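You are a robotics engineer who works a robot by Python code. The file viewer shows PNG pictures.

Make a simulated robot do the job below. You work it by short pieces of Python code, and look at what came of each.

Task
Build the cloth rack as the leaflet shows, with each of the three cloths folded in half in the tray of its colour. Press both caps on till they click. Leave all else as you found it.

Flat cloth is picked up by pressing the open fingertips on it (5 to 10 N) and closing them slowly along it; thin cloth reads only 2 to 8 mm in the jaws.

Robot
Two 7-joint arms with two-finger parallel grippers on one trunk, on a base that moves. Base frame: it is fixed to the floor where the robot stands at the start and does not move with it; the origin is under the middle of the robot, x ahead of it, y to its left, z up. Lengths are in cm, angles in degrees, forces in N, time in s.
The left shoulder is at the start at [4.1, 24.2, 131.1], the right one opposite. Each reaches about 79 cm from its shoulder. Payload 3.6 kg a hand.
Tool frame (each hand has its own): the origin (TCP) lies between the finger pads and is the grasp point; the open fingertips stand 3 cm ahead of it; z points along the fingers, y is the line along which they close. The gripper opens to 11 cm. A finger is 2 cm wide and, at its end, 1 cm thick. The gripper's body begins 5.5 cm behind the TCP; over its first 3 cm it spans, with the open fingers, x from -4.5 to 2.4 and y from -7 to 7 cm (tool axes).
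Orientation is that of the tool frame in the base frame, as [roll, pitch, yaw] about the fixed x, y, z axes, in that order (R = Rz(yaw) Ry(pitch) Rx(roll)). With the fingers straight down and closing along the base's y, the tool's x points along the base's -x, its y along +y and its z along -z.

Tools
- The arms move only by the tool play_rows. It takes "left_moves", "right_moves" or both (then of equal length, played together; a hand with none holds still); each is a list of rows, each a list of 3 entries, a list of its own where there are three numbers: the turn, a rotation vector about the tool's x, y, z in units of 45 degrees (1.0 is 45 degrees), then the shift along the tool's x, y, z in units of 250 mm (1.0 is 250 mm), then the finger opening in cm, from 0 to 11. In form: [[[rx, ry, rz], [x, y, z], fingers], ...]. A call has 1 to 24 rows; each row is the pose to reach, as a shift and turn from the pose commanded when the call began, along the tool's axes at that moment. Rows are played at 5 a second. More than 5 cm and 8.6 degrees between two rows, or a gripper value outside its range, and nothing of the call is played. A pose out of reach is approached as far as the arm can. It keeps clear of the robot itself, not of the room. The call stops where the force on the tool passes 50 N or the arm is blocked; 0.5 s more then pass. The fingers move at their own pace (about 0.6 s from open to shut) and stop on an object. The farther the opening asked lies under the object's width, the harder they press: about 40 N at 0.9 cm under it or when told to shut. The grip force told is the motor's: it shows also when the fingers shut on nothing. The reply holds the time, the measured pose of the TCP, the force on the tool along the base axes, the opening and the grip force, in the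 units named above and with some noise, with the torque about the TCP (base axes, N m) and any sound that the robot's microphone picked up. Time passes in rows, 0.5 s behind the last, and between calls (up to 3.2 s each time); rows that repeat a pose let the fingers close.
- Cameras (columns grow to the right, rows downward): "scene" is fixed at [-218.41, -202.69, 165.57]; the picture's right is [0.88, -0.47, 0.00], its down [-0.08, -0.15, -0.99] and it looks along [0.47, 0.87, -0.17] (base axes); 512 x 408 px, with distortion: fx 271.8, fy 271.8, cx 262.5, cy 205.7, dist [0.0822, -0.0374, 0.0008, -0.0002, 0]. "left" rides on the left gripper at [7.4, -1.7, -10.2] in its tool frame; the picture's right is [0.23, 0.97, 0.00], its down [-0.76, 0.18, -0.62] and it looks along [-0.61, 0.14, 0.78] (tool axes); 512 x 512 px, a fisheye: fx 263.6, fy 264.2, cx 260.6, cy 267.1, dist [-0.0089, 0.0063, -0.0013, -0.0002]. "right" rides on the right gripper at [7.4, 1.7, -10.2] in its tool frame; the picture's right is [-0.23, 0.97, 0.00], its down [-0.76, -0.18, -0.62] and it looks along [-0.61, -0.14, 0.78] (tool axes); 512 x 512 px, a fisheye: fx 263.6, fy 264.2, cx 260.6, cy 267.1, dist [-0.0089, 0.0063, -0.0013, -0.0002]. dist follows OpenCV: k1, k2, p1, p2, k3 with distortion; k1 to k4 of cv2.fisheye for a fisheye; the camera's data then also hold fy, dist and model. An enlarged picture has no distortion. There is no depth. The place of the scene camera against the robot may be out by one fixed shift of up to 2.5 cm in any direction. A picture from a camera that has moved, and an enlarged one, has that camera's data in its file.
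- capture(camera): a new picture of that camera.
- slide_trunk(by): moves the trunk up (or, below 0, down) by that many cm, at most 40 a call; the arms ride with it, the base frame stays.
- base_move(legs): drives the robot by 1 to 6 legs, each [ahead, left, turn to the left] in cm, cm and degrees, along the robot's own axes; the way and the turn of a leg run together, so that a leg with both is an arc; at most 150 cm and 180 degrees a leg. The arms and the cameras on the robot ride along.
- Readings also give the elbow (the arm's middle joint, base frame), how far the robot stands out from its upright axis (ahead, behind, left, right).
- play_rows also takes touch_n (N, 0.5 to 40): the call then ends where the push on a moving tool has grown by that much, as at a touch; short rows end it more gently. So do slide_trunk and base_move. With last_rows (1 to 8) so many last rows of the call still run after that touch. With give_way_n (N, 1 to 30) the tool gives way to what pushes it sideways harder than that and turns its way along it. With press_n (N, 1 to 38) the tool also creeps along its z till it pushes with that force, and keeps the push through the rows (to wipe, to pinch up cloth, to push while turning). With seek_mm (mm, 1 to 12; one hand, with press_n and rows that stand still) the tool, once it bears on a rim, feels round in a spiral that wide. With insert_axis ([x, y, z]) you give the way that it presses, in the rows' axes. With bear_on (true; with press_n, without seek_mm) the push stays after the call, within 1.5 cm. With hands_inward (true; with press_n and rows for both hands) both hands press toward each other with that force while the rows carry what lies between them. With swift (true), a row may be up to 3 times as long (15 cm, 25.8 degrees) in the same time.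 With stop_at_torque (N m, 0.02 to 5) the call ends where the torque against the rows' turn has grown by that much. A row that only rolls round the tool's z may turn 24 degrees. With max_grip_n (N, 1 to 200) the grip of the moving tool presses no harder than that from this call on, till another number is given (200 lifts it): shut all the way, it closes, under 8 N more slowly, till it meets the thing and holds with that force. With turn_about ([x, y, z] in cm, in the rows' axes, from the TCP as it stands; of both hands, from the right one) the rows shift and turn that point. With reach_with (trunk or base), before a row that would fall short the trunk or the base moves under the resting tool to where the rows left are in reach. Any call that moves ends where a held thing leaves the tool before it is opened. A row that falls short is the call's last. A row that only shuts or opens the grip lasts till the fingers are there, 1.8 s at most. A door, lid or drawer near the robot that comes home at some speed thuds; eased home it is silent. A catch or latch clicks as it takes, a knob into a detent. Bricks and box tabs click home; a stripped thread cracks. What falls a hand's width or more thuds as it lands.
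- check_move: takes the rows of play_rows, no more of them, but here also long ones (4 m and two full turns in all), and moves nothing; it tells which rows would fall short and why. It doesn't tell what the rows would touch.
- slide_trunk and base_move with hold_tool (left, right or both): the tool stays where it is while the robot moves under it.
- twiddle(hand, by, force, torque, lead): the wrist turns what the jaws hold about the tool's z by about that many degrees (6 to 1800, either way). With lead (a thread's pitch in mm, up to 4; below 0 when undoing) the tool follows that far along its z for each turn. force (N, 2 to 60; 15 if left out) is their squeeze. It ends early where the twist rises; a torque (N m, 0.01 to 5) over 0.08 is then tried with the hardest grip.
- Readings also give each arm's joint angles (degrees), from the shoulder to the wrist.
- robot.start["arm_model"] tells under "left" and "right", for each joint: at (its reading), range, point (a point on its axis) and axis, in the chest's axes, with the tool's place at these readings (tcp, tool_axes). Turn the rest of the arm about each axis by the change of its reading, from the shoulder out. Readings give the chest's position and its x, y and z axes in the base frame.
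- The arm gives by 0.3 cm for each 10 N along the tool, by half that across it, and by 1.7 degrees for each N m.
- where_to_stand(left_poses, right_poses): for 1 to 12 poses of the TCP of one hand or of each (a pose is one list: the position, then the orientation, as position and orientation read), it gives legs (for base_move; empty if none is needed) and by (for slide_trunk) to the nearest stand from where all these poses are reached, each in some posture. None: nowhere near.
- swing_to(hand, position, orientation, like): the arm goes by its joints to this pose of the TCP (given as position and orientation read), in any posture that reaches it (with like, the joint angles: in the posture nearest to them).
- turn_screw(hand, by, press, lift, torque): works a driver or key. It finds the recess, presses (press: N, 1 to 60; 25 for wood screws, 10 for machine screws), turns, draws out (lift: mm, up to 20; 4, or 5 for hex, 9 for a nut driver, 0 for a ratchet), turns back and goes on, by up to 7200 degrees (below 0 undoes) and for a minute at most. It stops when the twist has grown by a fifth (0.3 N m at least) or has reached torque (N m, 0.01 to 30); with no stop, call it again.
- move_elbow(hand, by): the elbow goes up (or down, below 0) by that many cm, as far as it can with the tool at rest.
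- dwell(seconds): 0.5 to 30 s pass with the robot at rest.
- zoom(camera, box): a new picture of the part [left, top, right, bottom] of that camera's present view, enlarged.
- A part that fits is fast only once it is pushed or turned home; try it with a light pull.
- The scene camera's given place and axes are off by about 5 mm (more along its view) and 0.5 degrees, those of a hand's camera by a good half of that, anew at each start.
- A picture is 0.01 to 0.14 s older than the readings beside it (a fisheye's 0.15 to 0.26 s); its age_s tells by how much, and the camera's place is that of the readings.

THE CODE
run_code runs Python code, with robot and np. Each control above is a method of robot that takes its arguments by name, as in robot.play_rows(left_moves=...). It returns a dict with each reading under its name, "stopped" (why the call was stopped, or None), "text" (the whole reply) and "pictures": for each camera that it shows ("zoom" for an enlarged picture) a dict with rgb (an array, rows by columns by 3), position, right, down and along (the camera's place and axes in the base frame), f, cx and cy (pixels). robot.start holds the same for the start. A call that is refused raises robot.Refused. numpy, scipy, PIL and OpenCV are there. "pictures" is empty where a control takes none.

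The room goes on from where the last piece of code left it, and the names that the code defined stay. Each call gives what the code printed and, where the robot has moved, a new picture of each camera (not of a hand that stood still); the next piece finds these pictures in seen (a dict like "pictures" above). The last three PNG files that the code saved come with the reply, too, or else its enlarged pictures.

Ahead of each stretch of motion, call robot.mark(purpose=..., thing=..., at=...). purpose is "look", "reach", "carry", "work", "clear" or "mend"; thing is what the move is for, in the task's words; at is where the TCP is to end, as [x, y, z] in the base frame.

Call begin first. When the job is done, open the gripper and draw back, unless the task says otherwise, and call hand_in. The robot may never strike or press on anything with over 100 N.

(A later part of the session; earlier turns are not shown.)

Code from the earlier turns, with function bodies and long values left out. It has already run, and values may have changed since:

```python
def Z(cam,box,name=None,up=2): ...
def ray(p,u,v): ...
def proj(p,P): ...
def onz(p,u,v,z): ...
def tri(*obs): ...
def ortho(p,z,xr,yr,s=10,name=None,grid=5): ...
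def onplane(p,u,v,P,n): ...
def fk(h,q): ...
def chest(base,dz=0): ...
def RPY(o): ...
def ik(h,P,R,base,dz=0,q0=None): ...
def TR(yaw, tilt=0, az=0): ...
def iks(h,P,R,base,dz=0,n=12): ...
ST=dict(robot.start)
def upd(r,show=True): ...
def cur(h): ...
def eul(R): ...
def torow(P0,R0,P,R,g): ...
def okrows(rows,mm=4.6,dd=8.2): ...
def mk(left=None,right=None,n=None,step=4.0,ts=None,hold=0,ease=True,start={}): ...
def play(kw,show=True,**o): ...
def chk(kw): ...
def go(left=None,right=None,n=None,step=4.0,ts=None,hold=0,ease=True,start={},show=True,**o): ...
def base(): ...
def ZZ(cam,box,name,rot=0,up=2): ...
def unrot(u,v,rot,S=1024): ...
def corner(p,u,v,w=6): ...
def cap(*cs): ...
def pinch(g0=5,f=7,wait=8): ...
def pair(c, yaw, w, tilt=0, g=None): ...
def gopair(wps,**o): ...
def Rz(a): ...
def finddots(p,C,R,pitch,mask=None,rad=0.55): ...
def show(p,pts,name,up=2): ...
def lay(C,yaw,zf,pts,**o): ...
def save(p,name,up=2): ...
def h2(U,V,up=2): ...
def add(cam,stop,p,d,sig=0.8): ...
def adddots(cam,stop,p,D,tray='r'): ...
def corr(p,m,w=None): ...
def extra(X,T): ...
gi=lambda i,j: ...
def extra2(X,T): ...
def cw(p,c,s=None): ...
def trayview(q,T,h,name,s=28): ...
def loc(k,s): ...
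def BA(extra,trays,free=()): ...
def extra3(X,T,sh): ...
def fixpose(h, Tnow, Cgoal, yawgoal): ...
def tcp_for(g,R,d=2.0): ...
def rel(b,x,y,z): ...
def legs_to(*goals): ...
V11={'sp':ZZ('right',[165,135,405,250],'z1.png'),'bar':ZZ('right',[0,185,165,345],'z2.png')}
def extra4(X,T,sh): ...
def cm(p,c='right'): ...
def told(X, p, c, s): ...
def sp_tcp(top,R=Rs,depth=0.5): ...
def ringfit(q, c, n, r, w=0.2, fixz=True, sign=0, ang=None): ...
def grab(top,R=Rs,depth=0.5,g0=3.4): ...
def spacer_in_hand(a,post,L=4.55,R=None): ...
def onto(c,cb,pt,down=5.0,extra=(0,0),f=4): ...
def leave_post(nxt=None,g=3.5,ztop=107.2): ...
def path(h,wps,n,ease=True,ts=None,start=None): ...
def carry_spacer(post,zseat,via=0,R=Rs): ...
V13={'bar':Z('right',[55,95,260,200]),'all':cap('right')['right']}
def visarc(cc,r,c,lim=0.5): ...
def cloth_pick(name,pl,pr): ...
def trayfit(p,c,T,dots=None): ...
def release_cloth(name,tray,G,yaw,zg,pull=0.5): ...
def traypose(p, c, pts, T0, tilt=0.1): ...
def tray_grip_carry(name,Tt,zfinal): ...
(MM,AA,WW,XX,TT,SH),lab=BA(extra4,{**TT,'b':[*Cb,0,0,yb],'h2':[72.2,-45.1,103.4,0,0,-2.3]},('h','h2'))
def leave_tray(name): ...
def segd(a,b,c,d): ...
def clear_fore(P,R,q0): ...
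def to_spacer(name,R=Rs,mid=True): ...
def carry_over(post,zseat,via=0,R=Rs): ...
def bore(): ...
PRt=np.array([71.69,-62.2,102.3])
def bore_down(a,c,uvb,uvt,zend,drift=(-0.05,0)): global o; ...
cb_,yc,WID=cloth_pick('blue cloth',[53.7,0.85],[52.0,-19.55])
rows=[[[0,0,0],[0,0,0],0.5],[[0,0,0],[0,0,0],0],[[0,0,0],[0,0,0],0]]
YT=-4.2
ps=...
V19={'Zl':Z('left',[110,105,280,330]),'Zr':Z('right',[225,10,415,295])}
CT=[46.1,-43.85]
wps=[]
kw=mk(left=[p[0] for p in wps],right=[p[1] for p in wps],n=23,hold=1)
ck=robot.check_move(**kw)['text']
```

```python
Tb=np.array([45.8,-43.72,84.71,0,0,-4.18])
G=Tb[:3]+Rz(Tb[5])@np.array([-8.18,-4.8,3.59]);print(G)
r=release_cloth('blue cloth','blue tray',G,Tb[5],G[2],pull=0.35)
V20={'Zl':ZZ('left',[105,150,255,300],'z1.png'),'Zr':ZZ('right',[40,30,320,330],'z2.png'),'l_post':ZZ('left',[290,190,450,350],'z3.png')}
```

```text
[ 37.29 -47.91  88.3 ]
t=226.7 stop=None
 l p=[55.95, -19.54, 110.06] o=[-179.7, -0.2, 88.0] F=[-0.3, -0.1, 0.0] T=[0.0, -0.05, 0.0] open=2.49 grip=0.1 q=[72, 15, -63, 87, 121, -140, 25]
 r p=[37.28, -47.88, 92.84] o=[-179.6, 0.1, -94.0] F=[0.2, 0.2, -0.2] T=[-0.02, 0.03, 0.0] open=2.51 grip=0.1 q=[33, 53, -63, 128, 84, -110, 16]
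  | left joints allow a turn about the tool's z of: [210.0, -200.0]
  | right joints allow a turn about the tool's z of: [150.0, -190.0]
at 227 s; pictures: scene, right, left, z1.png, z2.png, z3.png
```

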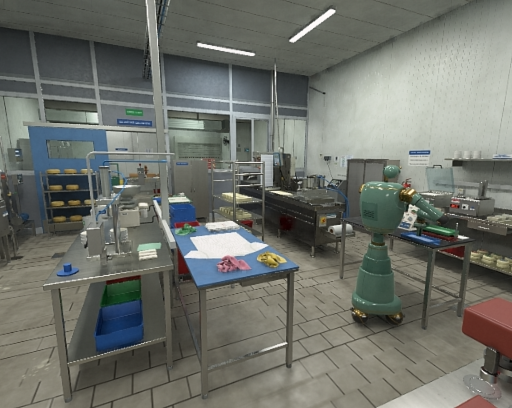

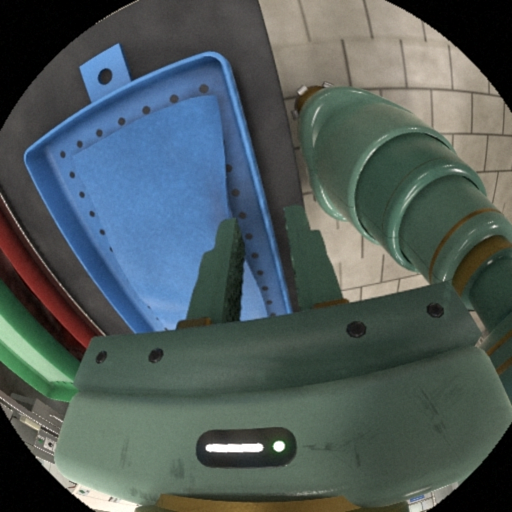

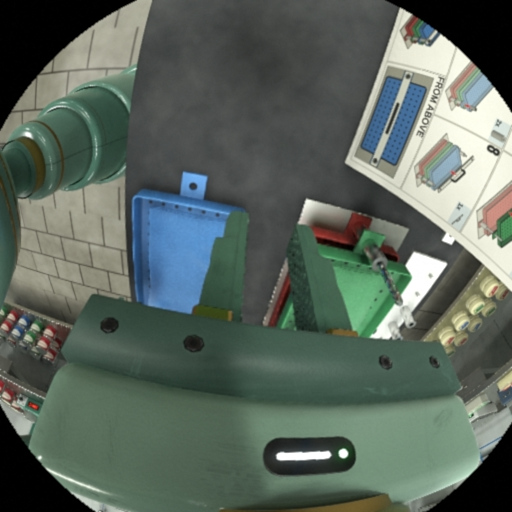

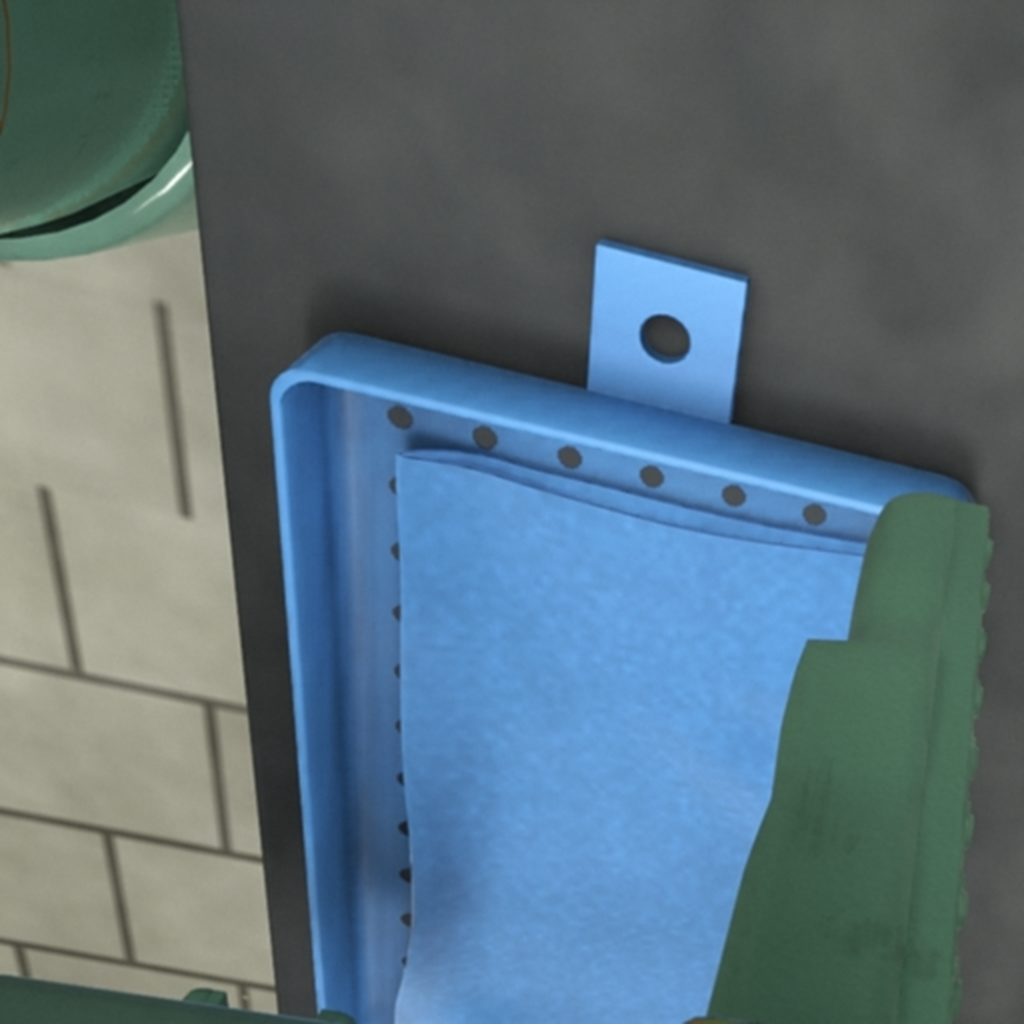

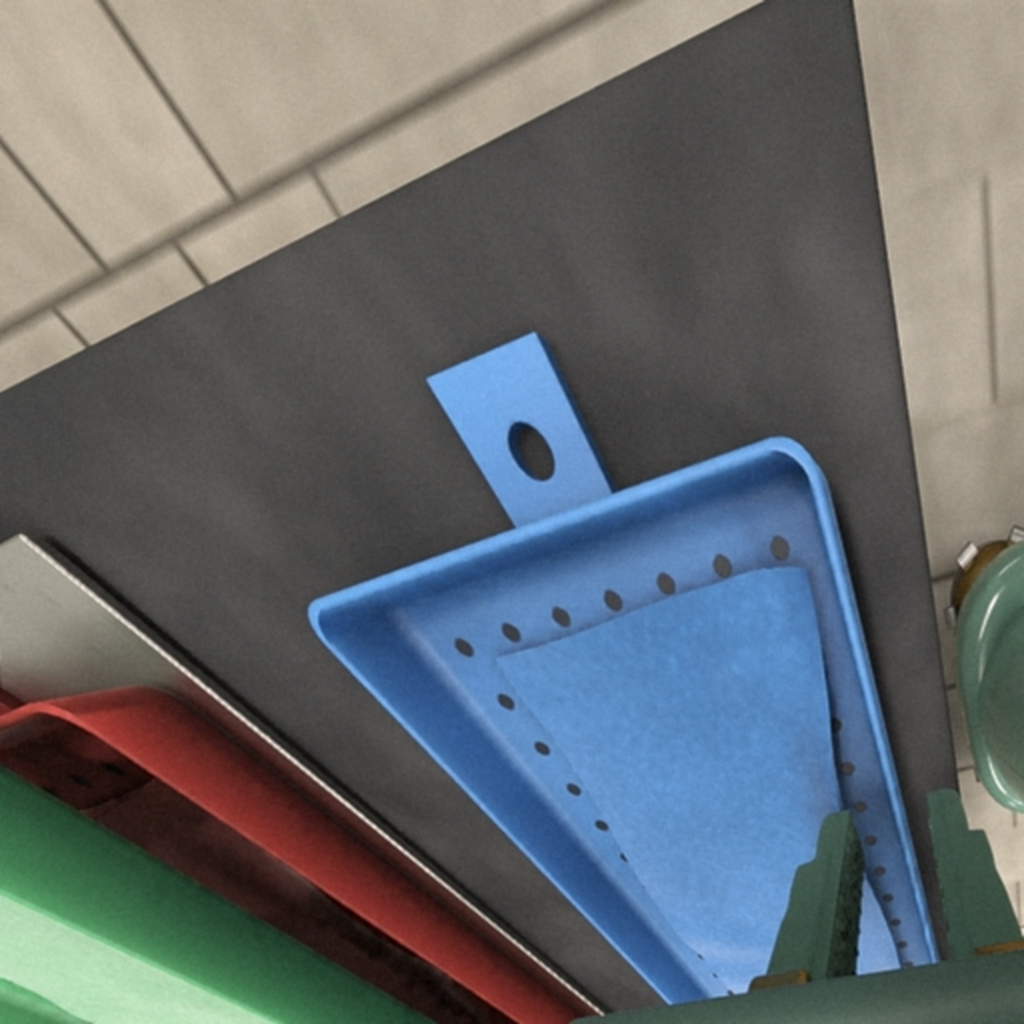

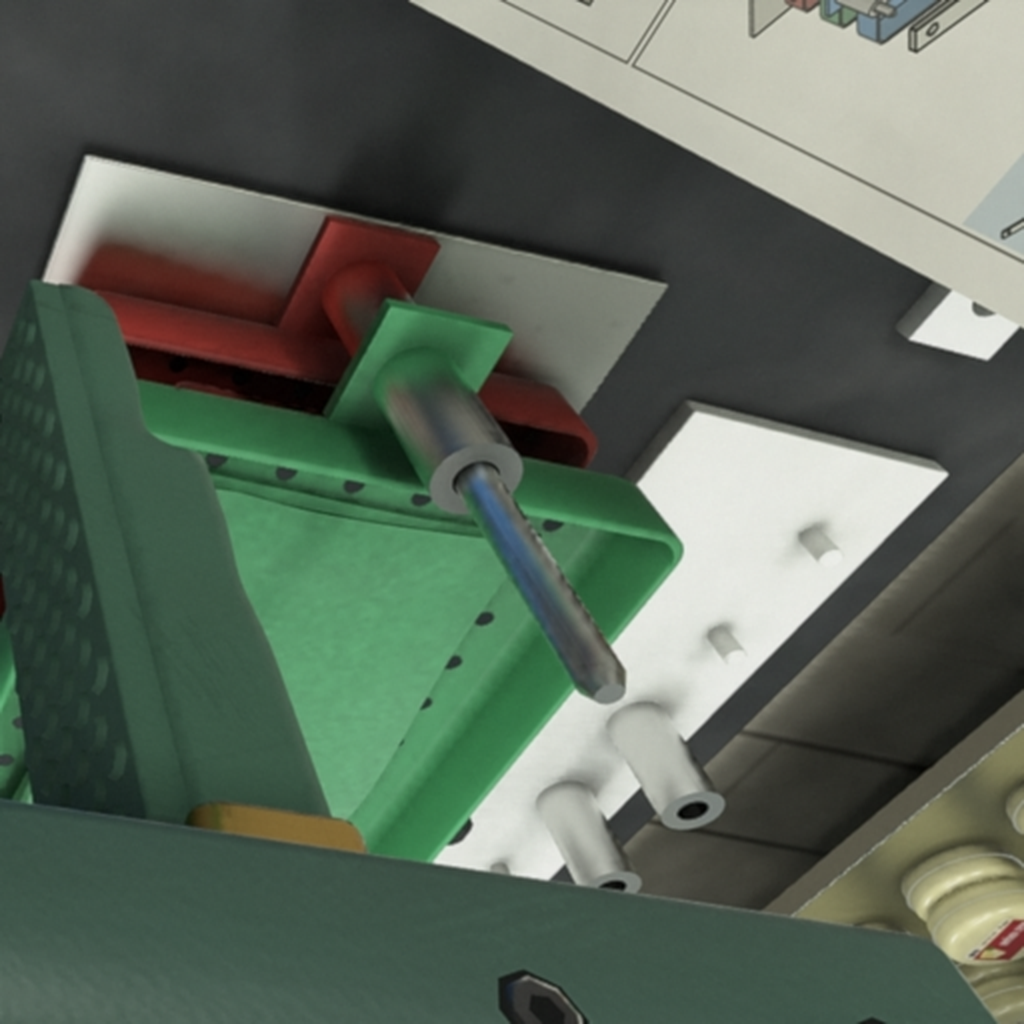

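```python
pts={'hR':(531,451),'lR2':(426,379),'lR1':(535,333),0:(780,548),14:(722,566),28:(666,583),42:(613,601),56:(561,617),70:(511,632),84:(463,647),85:(506,702),86:(542,748),6:(869,840),7:(879,871),8:(888,898)}
Tt,e=traypose(V20['Zr'],'right',pts,Tb,2);print(Tt,e)
assert e<1.5
r=tray_grip_carry('blue tray',Tt,99.0)
V21={'lugL':ZZ('left',[360,270,430,340],'z1.png'),'r_tray':ZZ('right',[20,30,260,270],'z2.png'),'r_tab':ZZ('right',[215,0,490,290],'z3.png')}
```

```text
[ 46.06 -43.98  84.64  -0.88  -0.48  -4.11] 0.57
t=229.2 stop=None
 l p=[55.93, -19.56, 110.04] o=[-179.8, -0.2, 88.0] F=[-0.1, 0.0, -0.2] T=[0.0, -0.03, 0.0] open=2.49 grip=0.1 q=[72, 15, -63, 87, 121, -140, 25]
 r p=[37.3, -47.9, 88.39] o=[179.9, -0.1, -93.9] F=[-1.2, 1.6, -0.1] T=[-0.46, -0.09, -0.02] open=0.24 grip=40.0 q=[28, 50, -64, 121, 76, -104, 10]
  | right joints allow a turn about the tool's z of: [200.0, -180.0]
check: every row is in reach
t=233.7 stop=None
 l p=[55.97, -19.57, 110.02] o=[-179.7, -0.2, 88.0] F=[-0.3, 0.1, -0.2] T=[-0.01, -0.05, -0.01] open=2.49 grip=0.0 q=[72, 15, -63, 87, 121, -140, 25]
 r p=[63.63, -49.68, 107.16] o=[-179.0, 0.3, -92.0] F=[-0.1, 0.3, -2.8] T=[-0.16, 0.21, 0.0] open=0.24 grip=39.8 q=[67, 30, -53, 75, 108, -130, -7]
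  | right joints allow a turn about the tool's z of: [190.0, -170.0]
at 234 s; pictures: scene, right, z1.png, z2.png, z3.png
```

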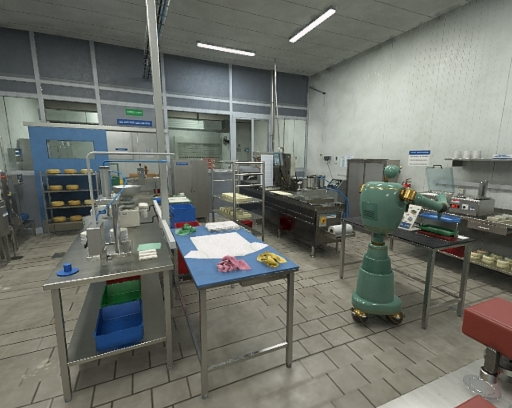

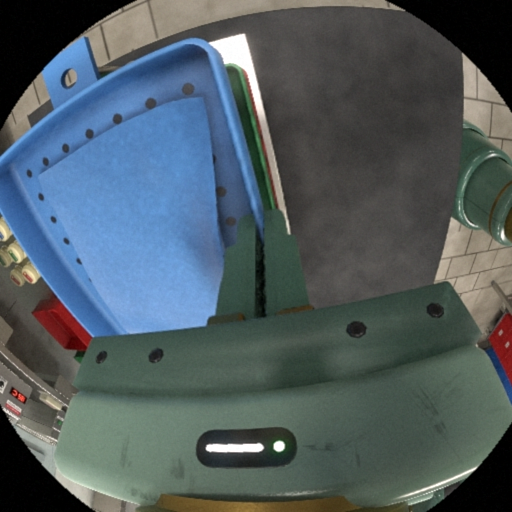

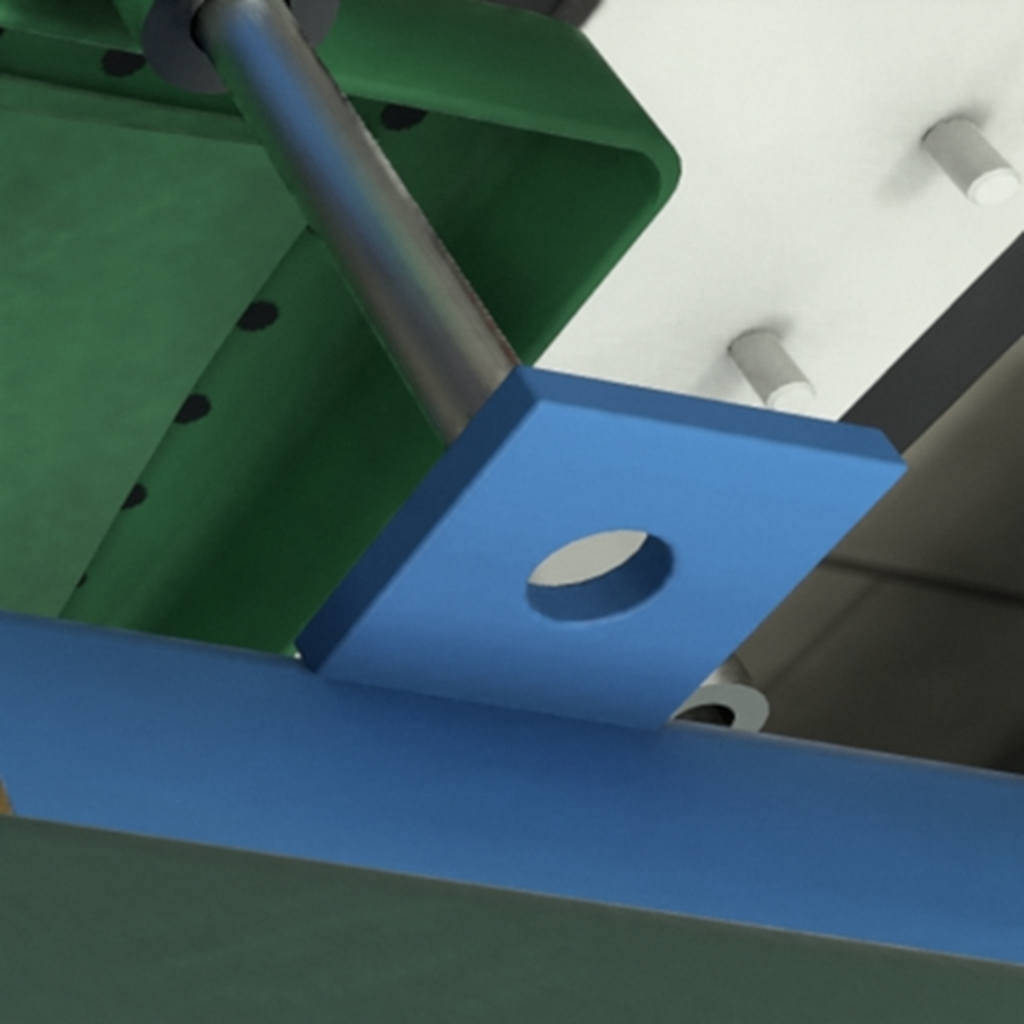

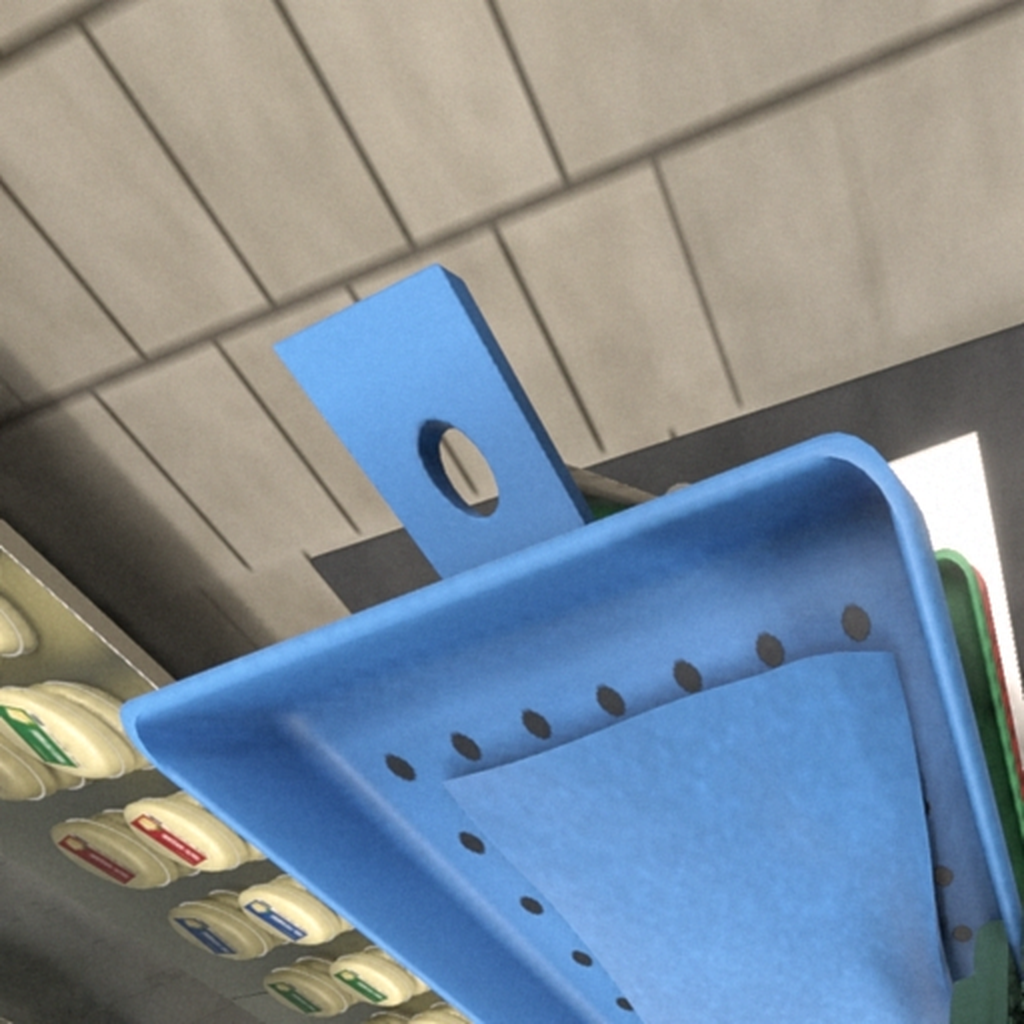

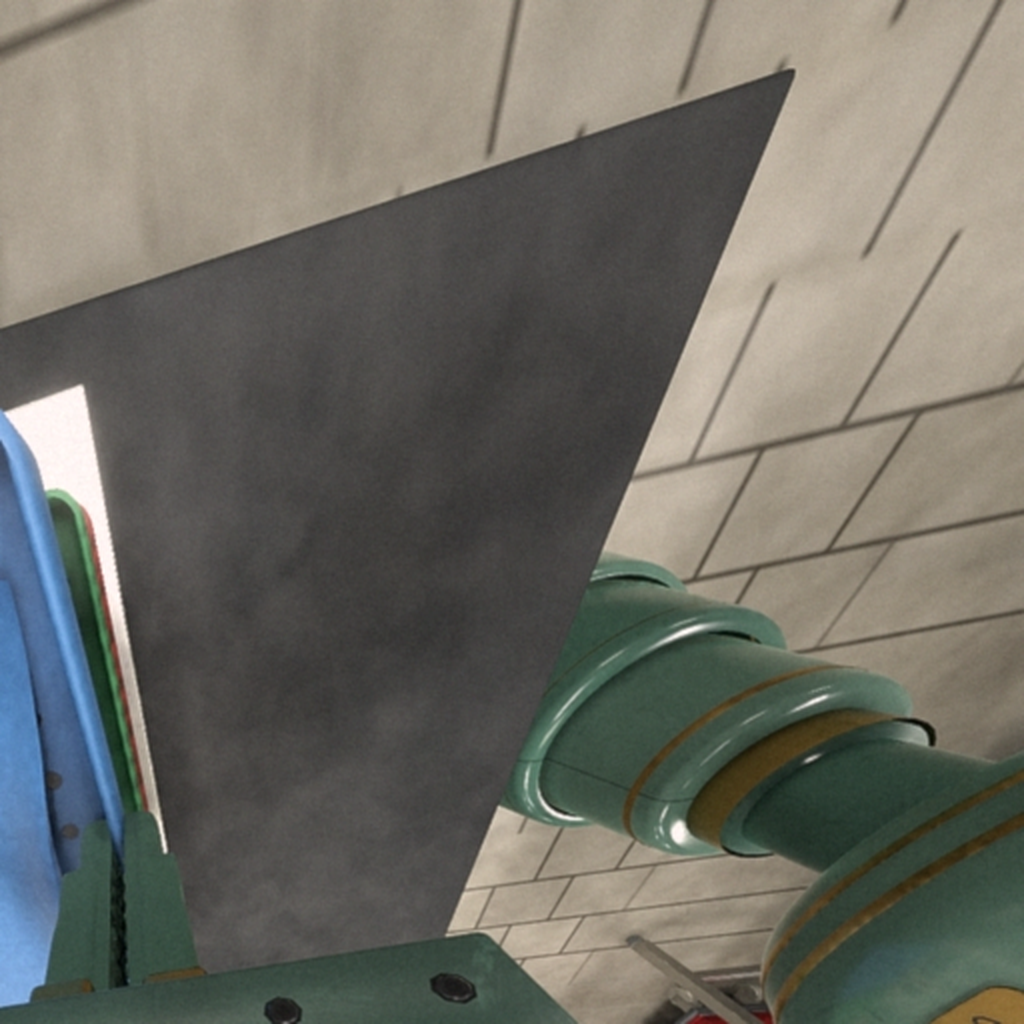

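```python
add('left',20,V20['l_post'],dict(pL=(608,692),cNL=(86,157),cFL=(667,285),wNL=(694,410),wFL=(947,473),s3=(693,810)))
add('left',20,V20['Zl'],{('b','hL'):(665,338),('b','lL1'):(596,246),('b','lL2'):(746,283),('b',13):(400,417),('b',27):(485,437),('b',41):(569,457),('b',55):(651,476),('b',69):(734,495),('b',83):(814,514)})
add('left',20,V21['lugL'],{('h3','hL'):(600,576),('h3','lL1'):(539,401),('h3','lL2'):(906,467)},1.0)
add('right',21,V21['r_tray'],{'cNR':(976,432),'tFR':(310,557),('h3','hR'):(458,467),('h3','lR2'):(274,347),('h3','lR1'):(437,264),**{('h3',i*14):uv for i,uv in enumerate([(856,622),(769,650),(687,676),(610,700),(536,724),(466,746),(400,767)])},('h3',85):(472,843),('h3',86):(532,905),('h3',4):(962,933)})
add('right',21,V21['r_tab'],{'tNR':(794,70),'cNR':(82,385)})
(MM,AA,WW,XX,TT,SH),lab=BA(extra4,{**TT,'h3':TT['h2']},('h','h2','h3'))
print(TT['h3'],WW[('right',21)],[l for l in lab if np.abs(l[3]).max()>2]);print(XX['pL'],XX['pR'])
off=[TT['h3'][:3]+RPY(TT['h3'][3:])@loc('h'+s,SH)-XX['p'+s] for s in 'LR'];print(off)
CR=(XX['pL']+XX['pR'])/2;d=XX['pL']-XX['pR'];YR=np.degrees(np.arctan2(-d[0],d[1]))
Pf,Rf=fixpose('right',TT['h3'],[CR[0],CR[1],TT['h3'][2]],YR);print(Pf-cur('right')[0])
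if max(np.hypot(*o_[:2]) for o_ in off)<0.35:
    r=go(right=[(Pf-[0,0,0.4],Rf),(Pf+[0.02,0.04,-8.9],Rf)],n=18,ts=[0,2/18,1],ease=False,touch_n=5)
```

```text
[ 72.09 -45.09 103.52  -0.02  -0.27  -2.02] [ 0.06  0.06  0.    0.08 -0.07  0.04] [('right', 6, ('r', 'lR1'), array([-2.3,  0.7])), ('left', 7, ('r', 'lL2'), array([-1.3,  2.1])), ('left', 16, 'cFL', array([0.5, 2.3]))]
[ 72.76 -28.38 102.14] [ 71.4  -62.05 102.14]
[array([-0.07,  0.14,  1.39]), array([0.1 , 0.11, 1.41])]
[-0.02 -0.08  0.04]
t=238.4 stop=stopped in row 18 (right hand): the force on the tool changed by as much as was asked; the commanded pose now lies on the row's line, as far along as the tool got
 l p=[55.94, -19.55, 110.02] o=[-179.7, -0.2, 88.0] F=[0.1, 0.1, -0.4] T=[-0.02, 0.01, 0.01] open=2.49 grip=0.1 q=[72, 15, -63, 87, 121, -140, 25]
 r p=[63.61, -49.67, 99.13] o=[-178.9, 0.3, -92.2] F=[0.2, 0.3, -1.2] T=[-0.13, 0.12, -0.04] open=0.24 grip=40.2 q=[59, 27, -52, 70, 94, -118, -18]
  | right joints allow a turn about the tool's z of: [190.0, -150.0]
  | stopped in row 18 (right hand): the force on the tool changed by as much as was asked; the commanded pose now lies on the row's line, as far along as the tool got
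at 238 s; pictures: scene, right
```

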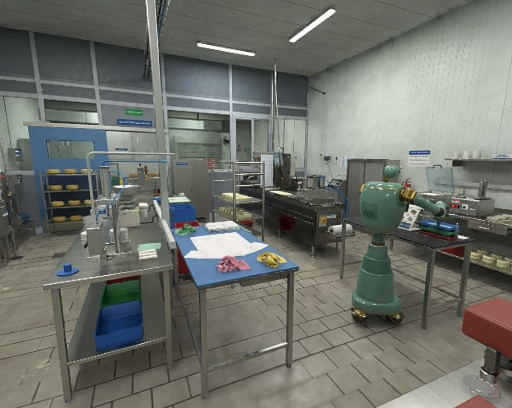

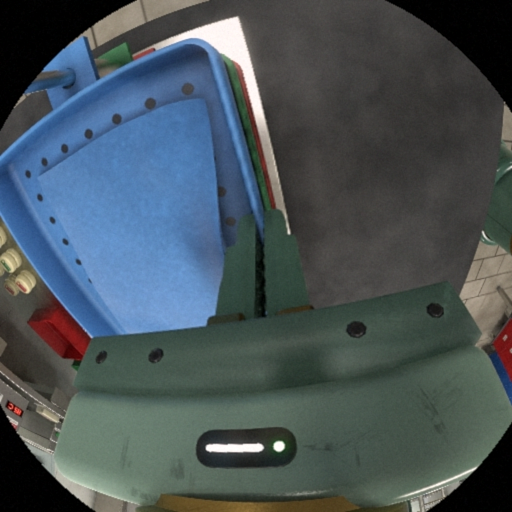

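```python
q=cw(V11['bar'],'right',11);q2=cw(V13['bar'],'right');save(V13['bar'],'z1.png')
BC=(XX['barL']+XX['barR'])/2;d=XX['barL']-XX['barR'];YB=np.degrees(np.arctan2(-d[0],d[1]));print(BC,YB,np.linalg.norm(d))
def shoulder(b,dz): c,C=chest(b,dz);return c+C@np.array([1.95,-24.14,0.03])
def elbows(S,W,sw):
    D=np.linalg.norm(W-S)
    if D>60.2 or D<19.5: return None
    u=(W-S)/D;a=(31.3**2-29.1**2+D*D)/(2*D);h=np.sqrt(31.3**2-a*a)
    out=np.cross(u,[0,0,1.]);out/=np.linalg.norm(out);up=np.cross(out,u)
    return [S+a*u+h*(np.cos(np.radians(s))*out+np.sin(np.radians(s))*up) for s in sw]
OB={'leaf_top':([82.4,-20.3,110.8],[85.5,21.6,110.8]),'leaf_side':([82.4,-20.3,110.8],[67.6,-19.4,84.3]),'pL':(XX['pL'],XX['pL']-[0,0,10]),'pR':(XX['pR'],XX['pR']-[0,0,10]),'far':([81.2,-30.5,98],[80,-60.5,98])}
OB={k:(np.array(a,float),np.array(b,float)) for k,(a,b) in OB.items()}
def RB(th,yaw=YB): return TR(-90+yaw,th,90+yaw)
res=[]
for x0,y0 in((24,-35),(24.5,-28),(25,-21),(25.5,-14)):
  for hd in(30,45,60,75):
    for dz in(0,-5):
      for th in(30,40,50):
        S=shoulder([x0,y0,hd],dz);W=np.array([BC[0],BC[1],89.3])-21*RB(th)[:,2];D=np.linalg.norm(W-S)
        E=elbows(S,W,(-25,0,25))
        if E is None or D>58.8: continue
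        cl=[min(segd(e,W,*ob) for ob in OB.values()) for e in E]
        dc=np.linalg.norm(S-[86.1,-56.5,107.6]);dp=np.linalg.norm(S-[62,-28.4,126])
        res.append((round(min(cl),1),x0,y0,hd,dz,th,round(D,1),np.round(cl,1).tolist(),round(dc,1),round(dp,1)))
for x in sorted(res,reverse=True)[:30]: print(*x)
```

```text
[93.69 -8.22 85.1 ] -4.274704679846159 33.94334649878437
9.5 24 -35 75 -5 40 51.3 [9.5, 9.9, 9.5] 46.0 16.3
9.4 24.5 -28 45 0 50 58.6 [9.4, 10.2, 9.8] 49.8 23.0
9.3 24.5 -28 60 -5 40 51.9 [9.5, 9.6, 9.3] 47.1 16.7
9.3 24 -35 60 0 50 57.0 [9.3, 10.7, 10.8] 47.4 22.0
9.3 24 -35 60 -5 40 54.8 [9.7, 9.7, 9.3] 45.1 21.4
9.1 24 -35 75 0 40 53.5 [9.2, 9.3, 9.1] 48.3 17.1
9.0 24.5 -28 75 -5 40 49.2 [9.0, 9.5, 9.2] 49.0 13.2
8.9 25 -21 60 -5 40 49.9 [9.0, 9.2, 8.9] 50.1 14.1
8.9 25 -21 45 0 50 56.4 [8.9, 10.3, 9.8] 51.9 19.1
8.8 24.5 -28 60 0 50 54.6 [8.8, 10.7, 10.7] 49.3 17.5
8.8 24.5 -28 60 0 40 54.1 [8.9, 9.0, 8.8] 49.3 17.5
8.8 24 -35 75 0 50 54.0 [8.8, 10.8, 11.0] 48.3 17.1
8.7 24.5 -28 75 0 40 51.5 [8.7, 8.9, 8.8] 51.1 14.1
8.7 24 -35 60 0 40 56.9 [8.9, 9.0, 8.7] 47.4 22.0
8.6 25.5 -14 45 0 50 55.0 [8.6, 9.8, 9.3] 54.7 17.3
8.5 25 -21 75 -5 40 47.9 [8.5, 8.7, 8.5] 52.7 13.5
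8.5 25 -21 45 -5 40 53.8 [8.9, 8.9, 8.5] 49.8 18.4
8.5 24.5 -28 45 -5 40 56.4 [9.0, 8.9, 8.5] 47.7 22.4
8.4 25 -21 60 0 50 53.0 [8.4, 10.5, 10.3] 52.2 14.9
8.4 25 -21 60 0 40 52.2 [8.4, 8.6, 8.5] 52.2 14.9
8.4 24.5 -28 75 0 50 52.3 [8.4, 10.6, 10.6] 51.1 14.1
8.1 25.5 -14 60 0 50 52.3 [8.1, 9.8, 9.4] 55.7 15.5
8.1 25.5 -14 45 -5 40 52.0 [8.3, 8.4, 8.1] 52.8 16.5
8.1 25 -21 75 0 50 51.5 [8.1, 10.1, 9.8] 54.6 14.4
8.1 24.5 -28 45 -5 50 56.4 [8.1, 9.8, 10.8] 47.7 22.4
8.1 24 -35 60 -5 50 54.7 [8.1, 10.3, 11.5] 45.1 21.4
8.0 25.5 -14 60 -5 40 48.8 [8.0, 8.4, 8.1] 53.8 14.6
7.9 25.5 -14 30 -5 50 57.1 [7.9, 9.4, 9.1] 54.0 21.4
7.9 25 -21 45 0 40 55.9 [8.0, 8.1, 7.9] 51.9 19.1
7.8 25 -21 75 0 40 50.3 [7.8, 8.1, 8.2] 54.6 14.4
at 238 s; pictures: z1.png
```

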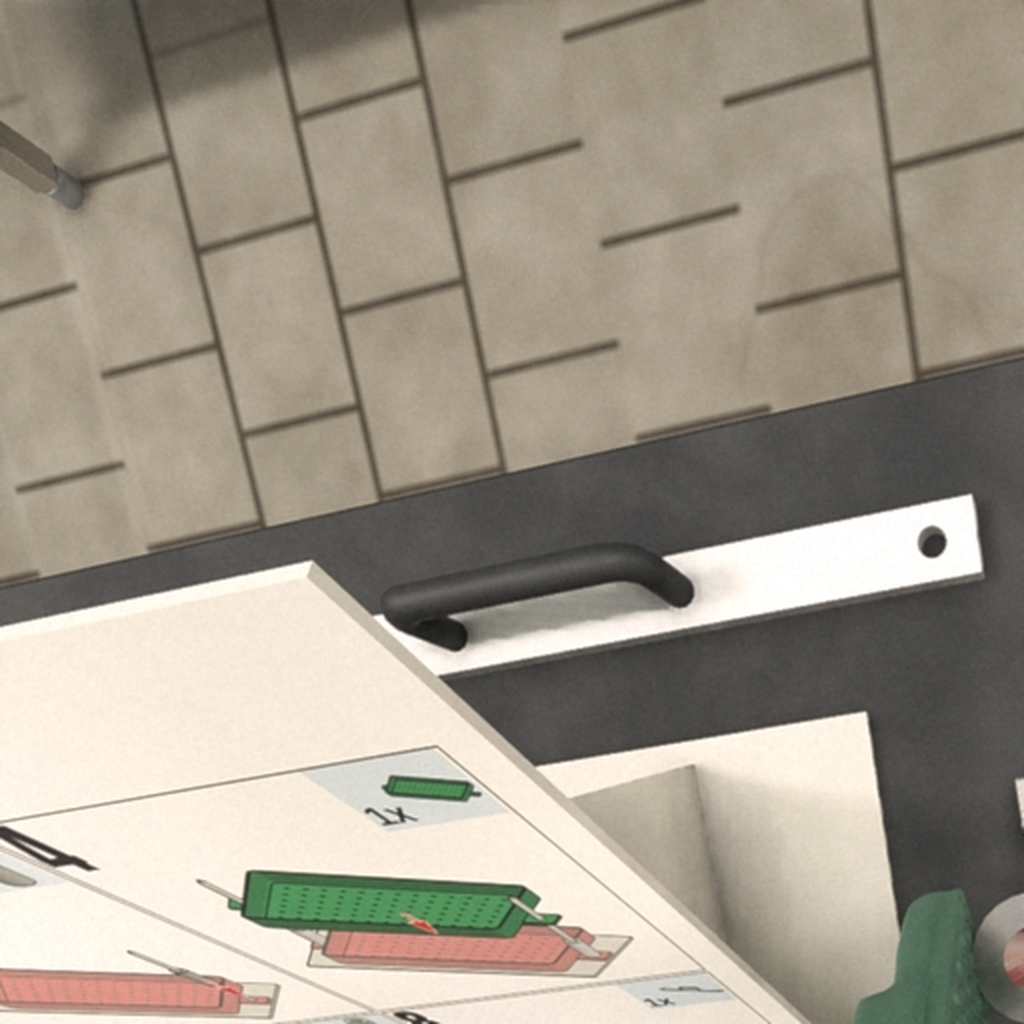

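```python
leave_tray('blue tray')
Rs2=TR(0,27,0)
print(ST['right_elbow'],[clear_fore(sp_tcp(XX[nm],Rs2),Rs2,ST['right_joint angles']) for nm in('s4','s3')])
top=to_spacer('s4',Rs2,mid=False);print(ST['right_elbow'],ST['right_force'])
a3=ZZ('scene',[425,205,475,245],'z3.png')
```

```text
t=242.7 stop=None
 l p=[49.88, -10.57, 111.03] o=[179.9, 0.0, 90.5] F=[0.2, -0.1, -0.2] T=[0.01, 0.02, 0.0] open=4.99 grip=0.1 q=[71, 35, -63, 111, 129, -139, 32]
 r p=[61.36, -63.41, 110.03] o=[179.9, -29.8, -17.4] F=[0.1, 0.4, -0.2] T=[-0.06, 0.02, -0.03] open=3.43 grip=0.1 q=[49, 54, -38, 104, 80, -108, -97]
  | left joints allow a turn about the tool's z of: [220.0, -190.0]
  | right joints allow a turn about the tool's z of: [350.0, -70.0]
t=245.0 stop=None
 l p=[56.47, 0.69, 111.05] o=[180.0, -0.1, 108.0] F=[-0.1, -0.2, -0.2] T=[0.03, -0.02, 0.0] open=4.99 grip=0.1 q=[71, 35, -63, 111, 129, -139, 32]
 r p=[83.3, -46.33, 110.05] o=[179.9, -29.8, 0.0] F=[-0.2, 0.5, -0.2] T=[-0.06, -0.02, -0.02] open=3.43 grip=0.0 q=[49, 54, -38, 104, 80, -108, -96]
[ 21.   -26.65  17.8 ]
[54.8, -66.71, 118.8] [(array([  47.,   40.,  -46.,   59.,   60.,  -67., -130.]), 0.0, array([ 56., -60., 114.]), [np.float64(24.0), np.float64(11.5)]), (array([  50.,   34.,  -49.,   57.,   57.,  -69., -125.]), 0.0, array([ 57., -57., 114.]), [np.float64(19.8), np.float64(14.3)])]
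check: every row is in reach
[ 91.71 -49.93  89.83] [ 91.77 -49.94  89.83] 0.5550623573591235 0.0022477557953464733
[55.41, -61.59, 114.21] [-0.1, 0.2, -0.3]
at 247 s; pictures: scene, right, left, z0.png, z3.png
```

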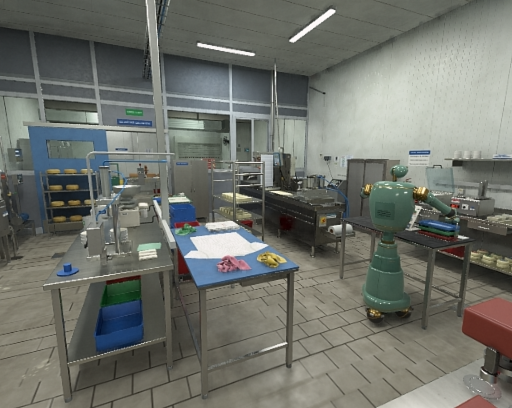

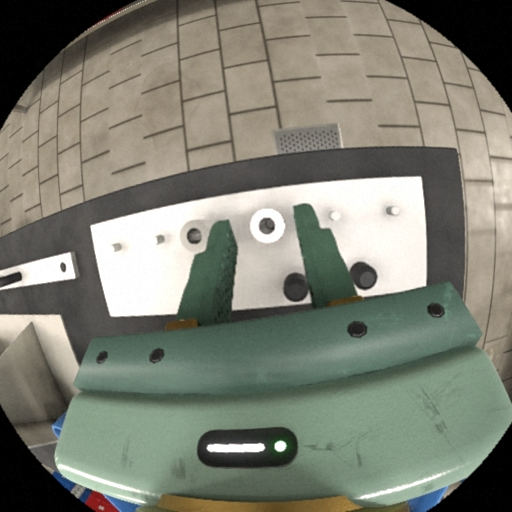

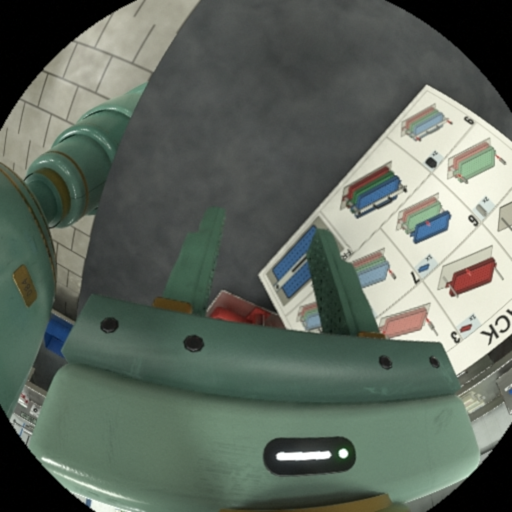

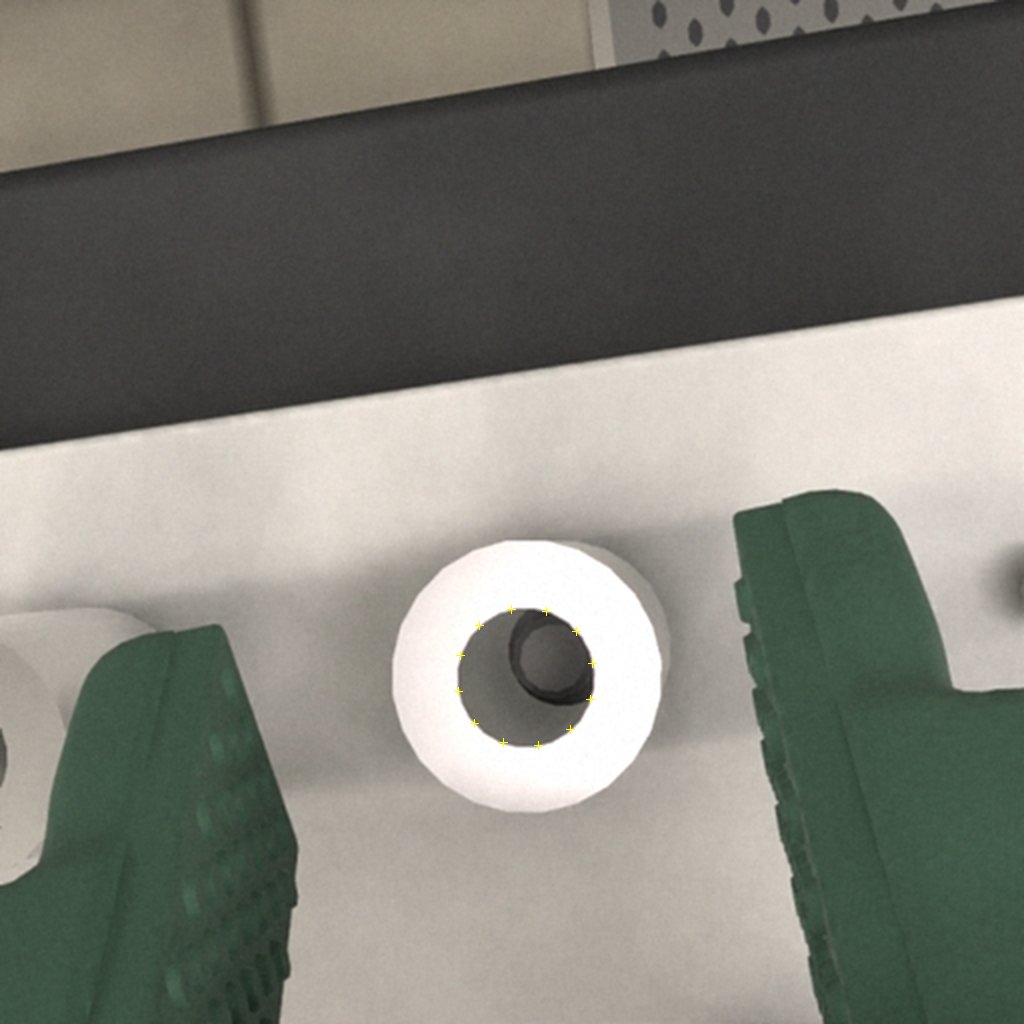

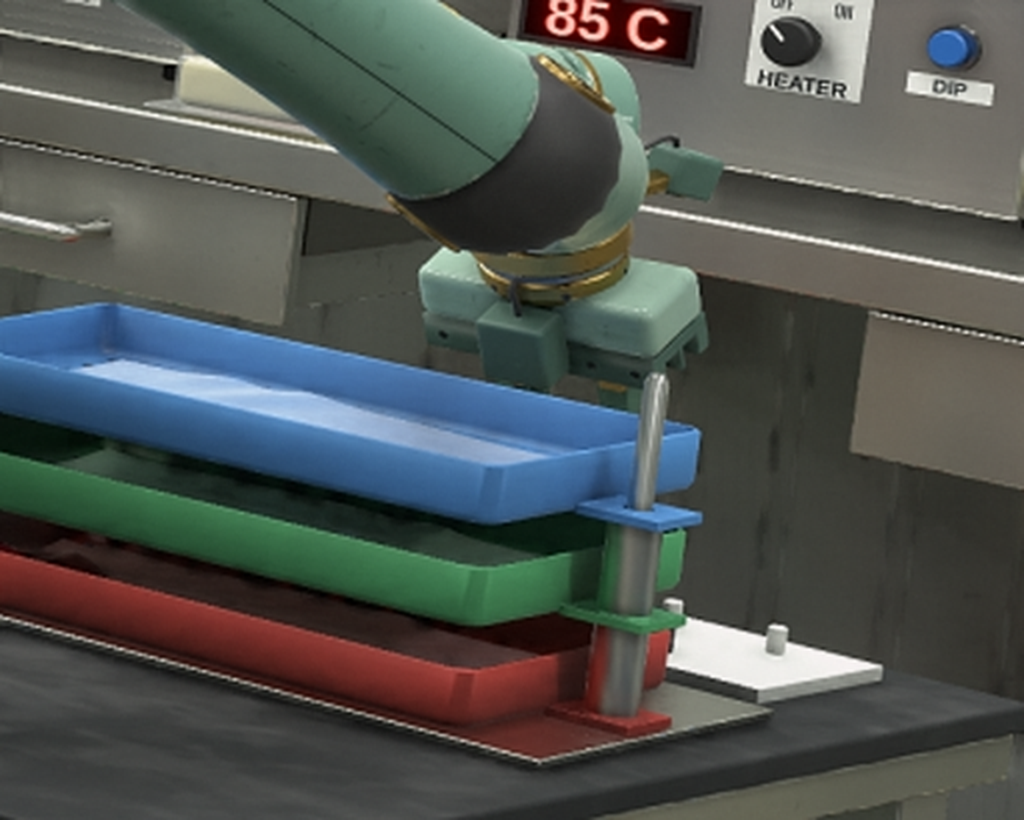

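```python
V22={'caps':ZZ('right',[275,235,395,325],'z2.png')}
r=grab(top,Rs2)
a,c=carry_over(PRt+[0.05,0.1,0],95.6,R=Rs2)
```

```text
t=249.2 stop=None
 l p=[56.49, 0.72, 111.03] o=[180.0, -0.1, 108.0] F=[-0.1, 0.0, -0.3] T=[0.0, -0.03, 0.0] open=4.99 grip=0.0 q=[71, 35, -63, 111, 129, -139, 32]
 r p=[90.74, -49.77, 91.08] o=[-179.9, -27.0, -0.1] F=[-0.7, 0.4, 1.5] T=[-0.07, 0.0, -0.02] open=2.11 grip=35.1 q=[45, 39, -41, 61, 59, -69, -130]
  | right joints allow a turn about the tool's z of: [360.0, -40.0]
check: every row is in reach
t=253.2 stop=None
 l p=[56.51, 0.69, 111.04] o=[180.0, -0.1, 108.0] F=[-0.2, -0.2, -0.1] T=[0.03, -0.03, 0.0] open=4.99 grip=0.0 q=[71, 35, -63, 111, 129, -139, 32]
 r p=[70.87, -62.04, 108.91] o=[-179.8, -26.2, 0.1] F=[0.0, 0.5, -1.3] T=[-0.07, 0.0, -0.02] open=2.11 grip=34.4 q=[24, 107, -42, 124, 82, -54, -109]
  | right joints allow a turn about the tool's z of: [280.0, -160.0]
top [ 71.77 -62.16 107.71] 0.5622008682352372 0.0019581579919775716
at 253 s; pictures: scene, right, z2.png, z1.png
```

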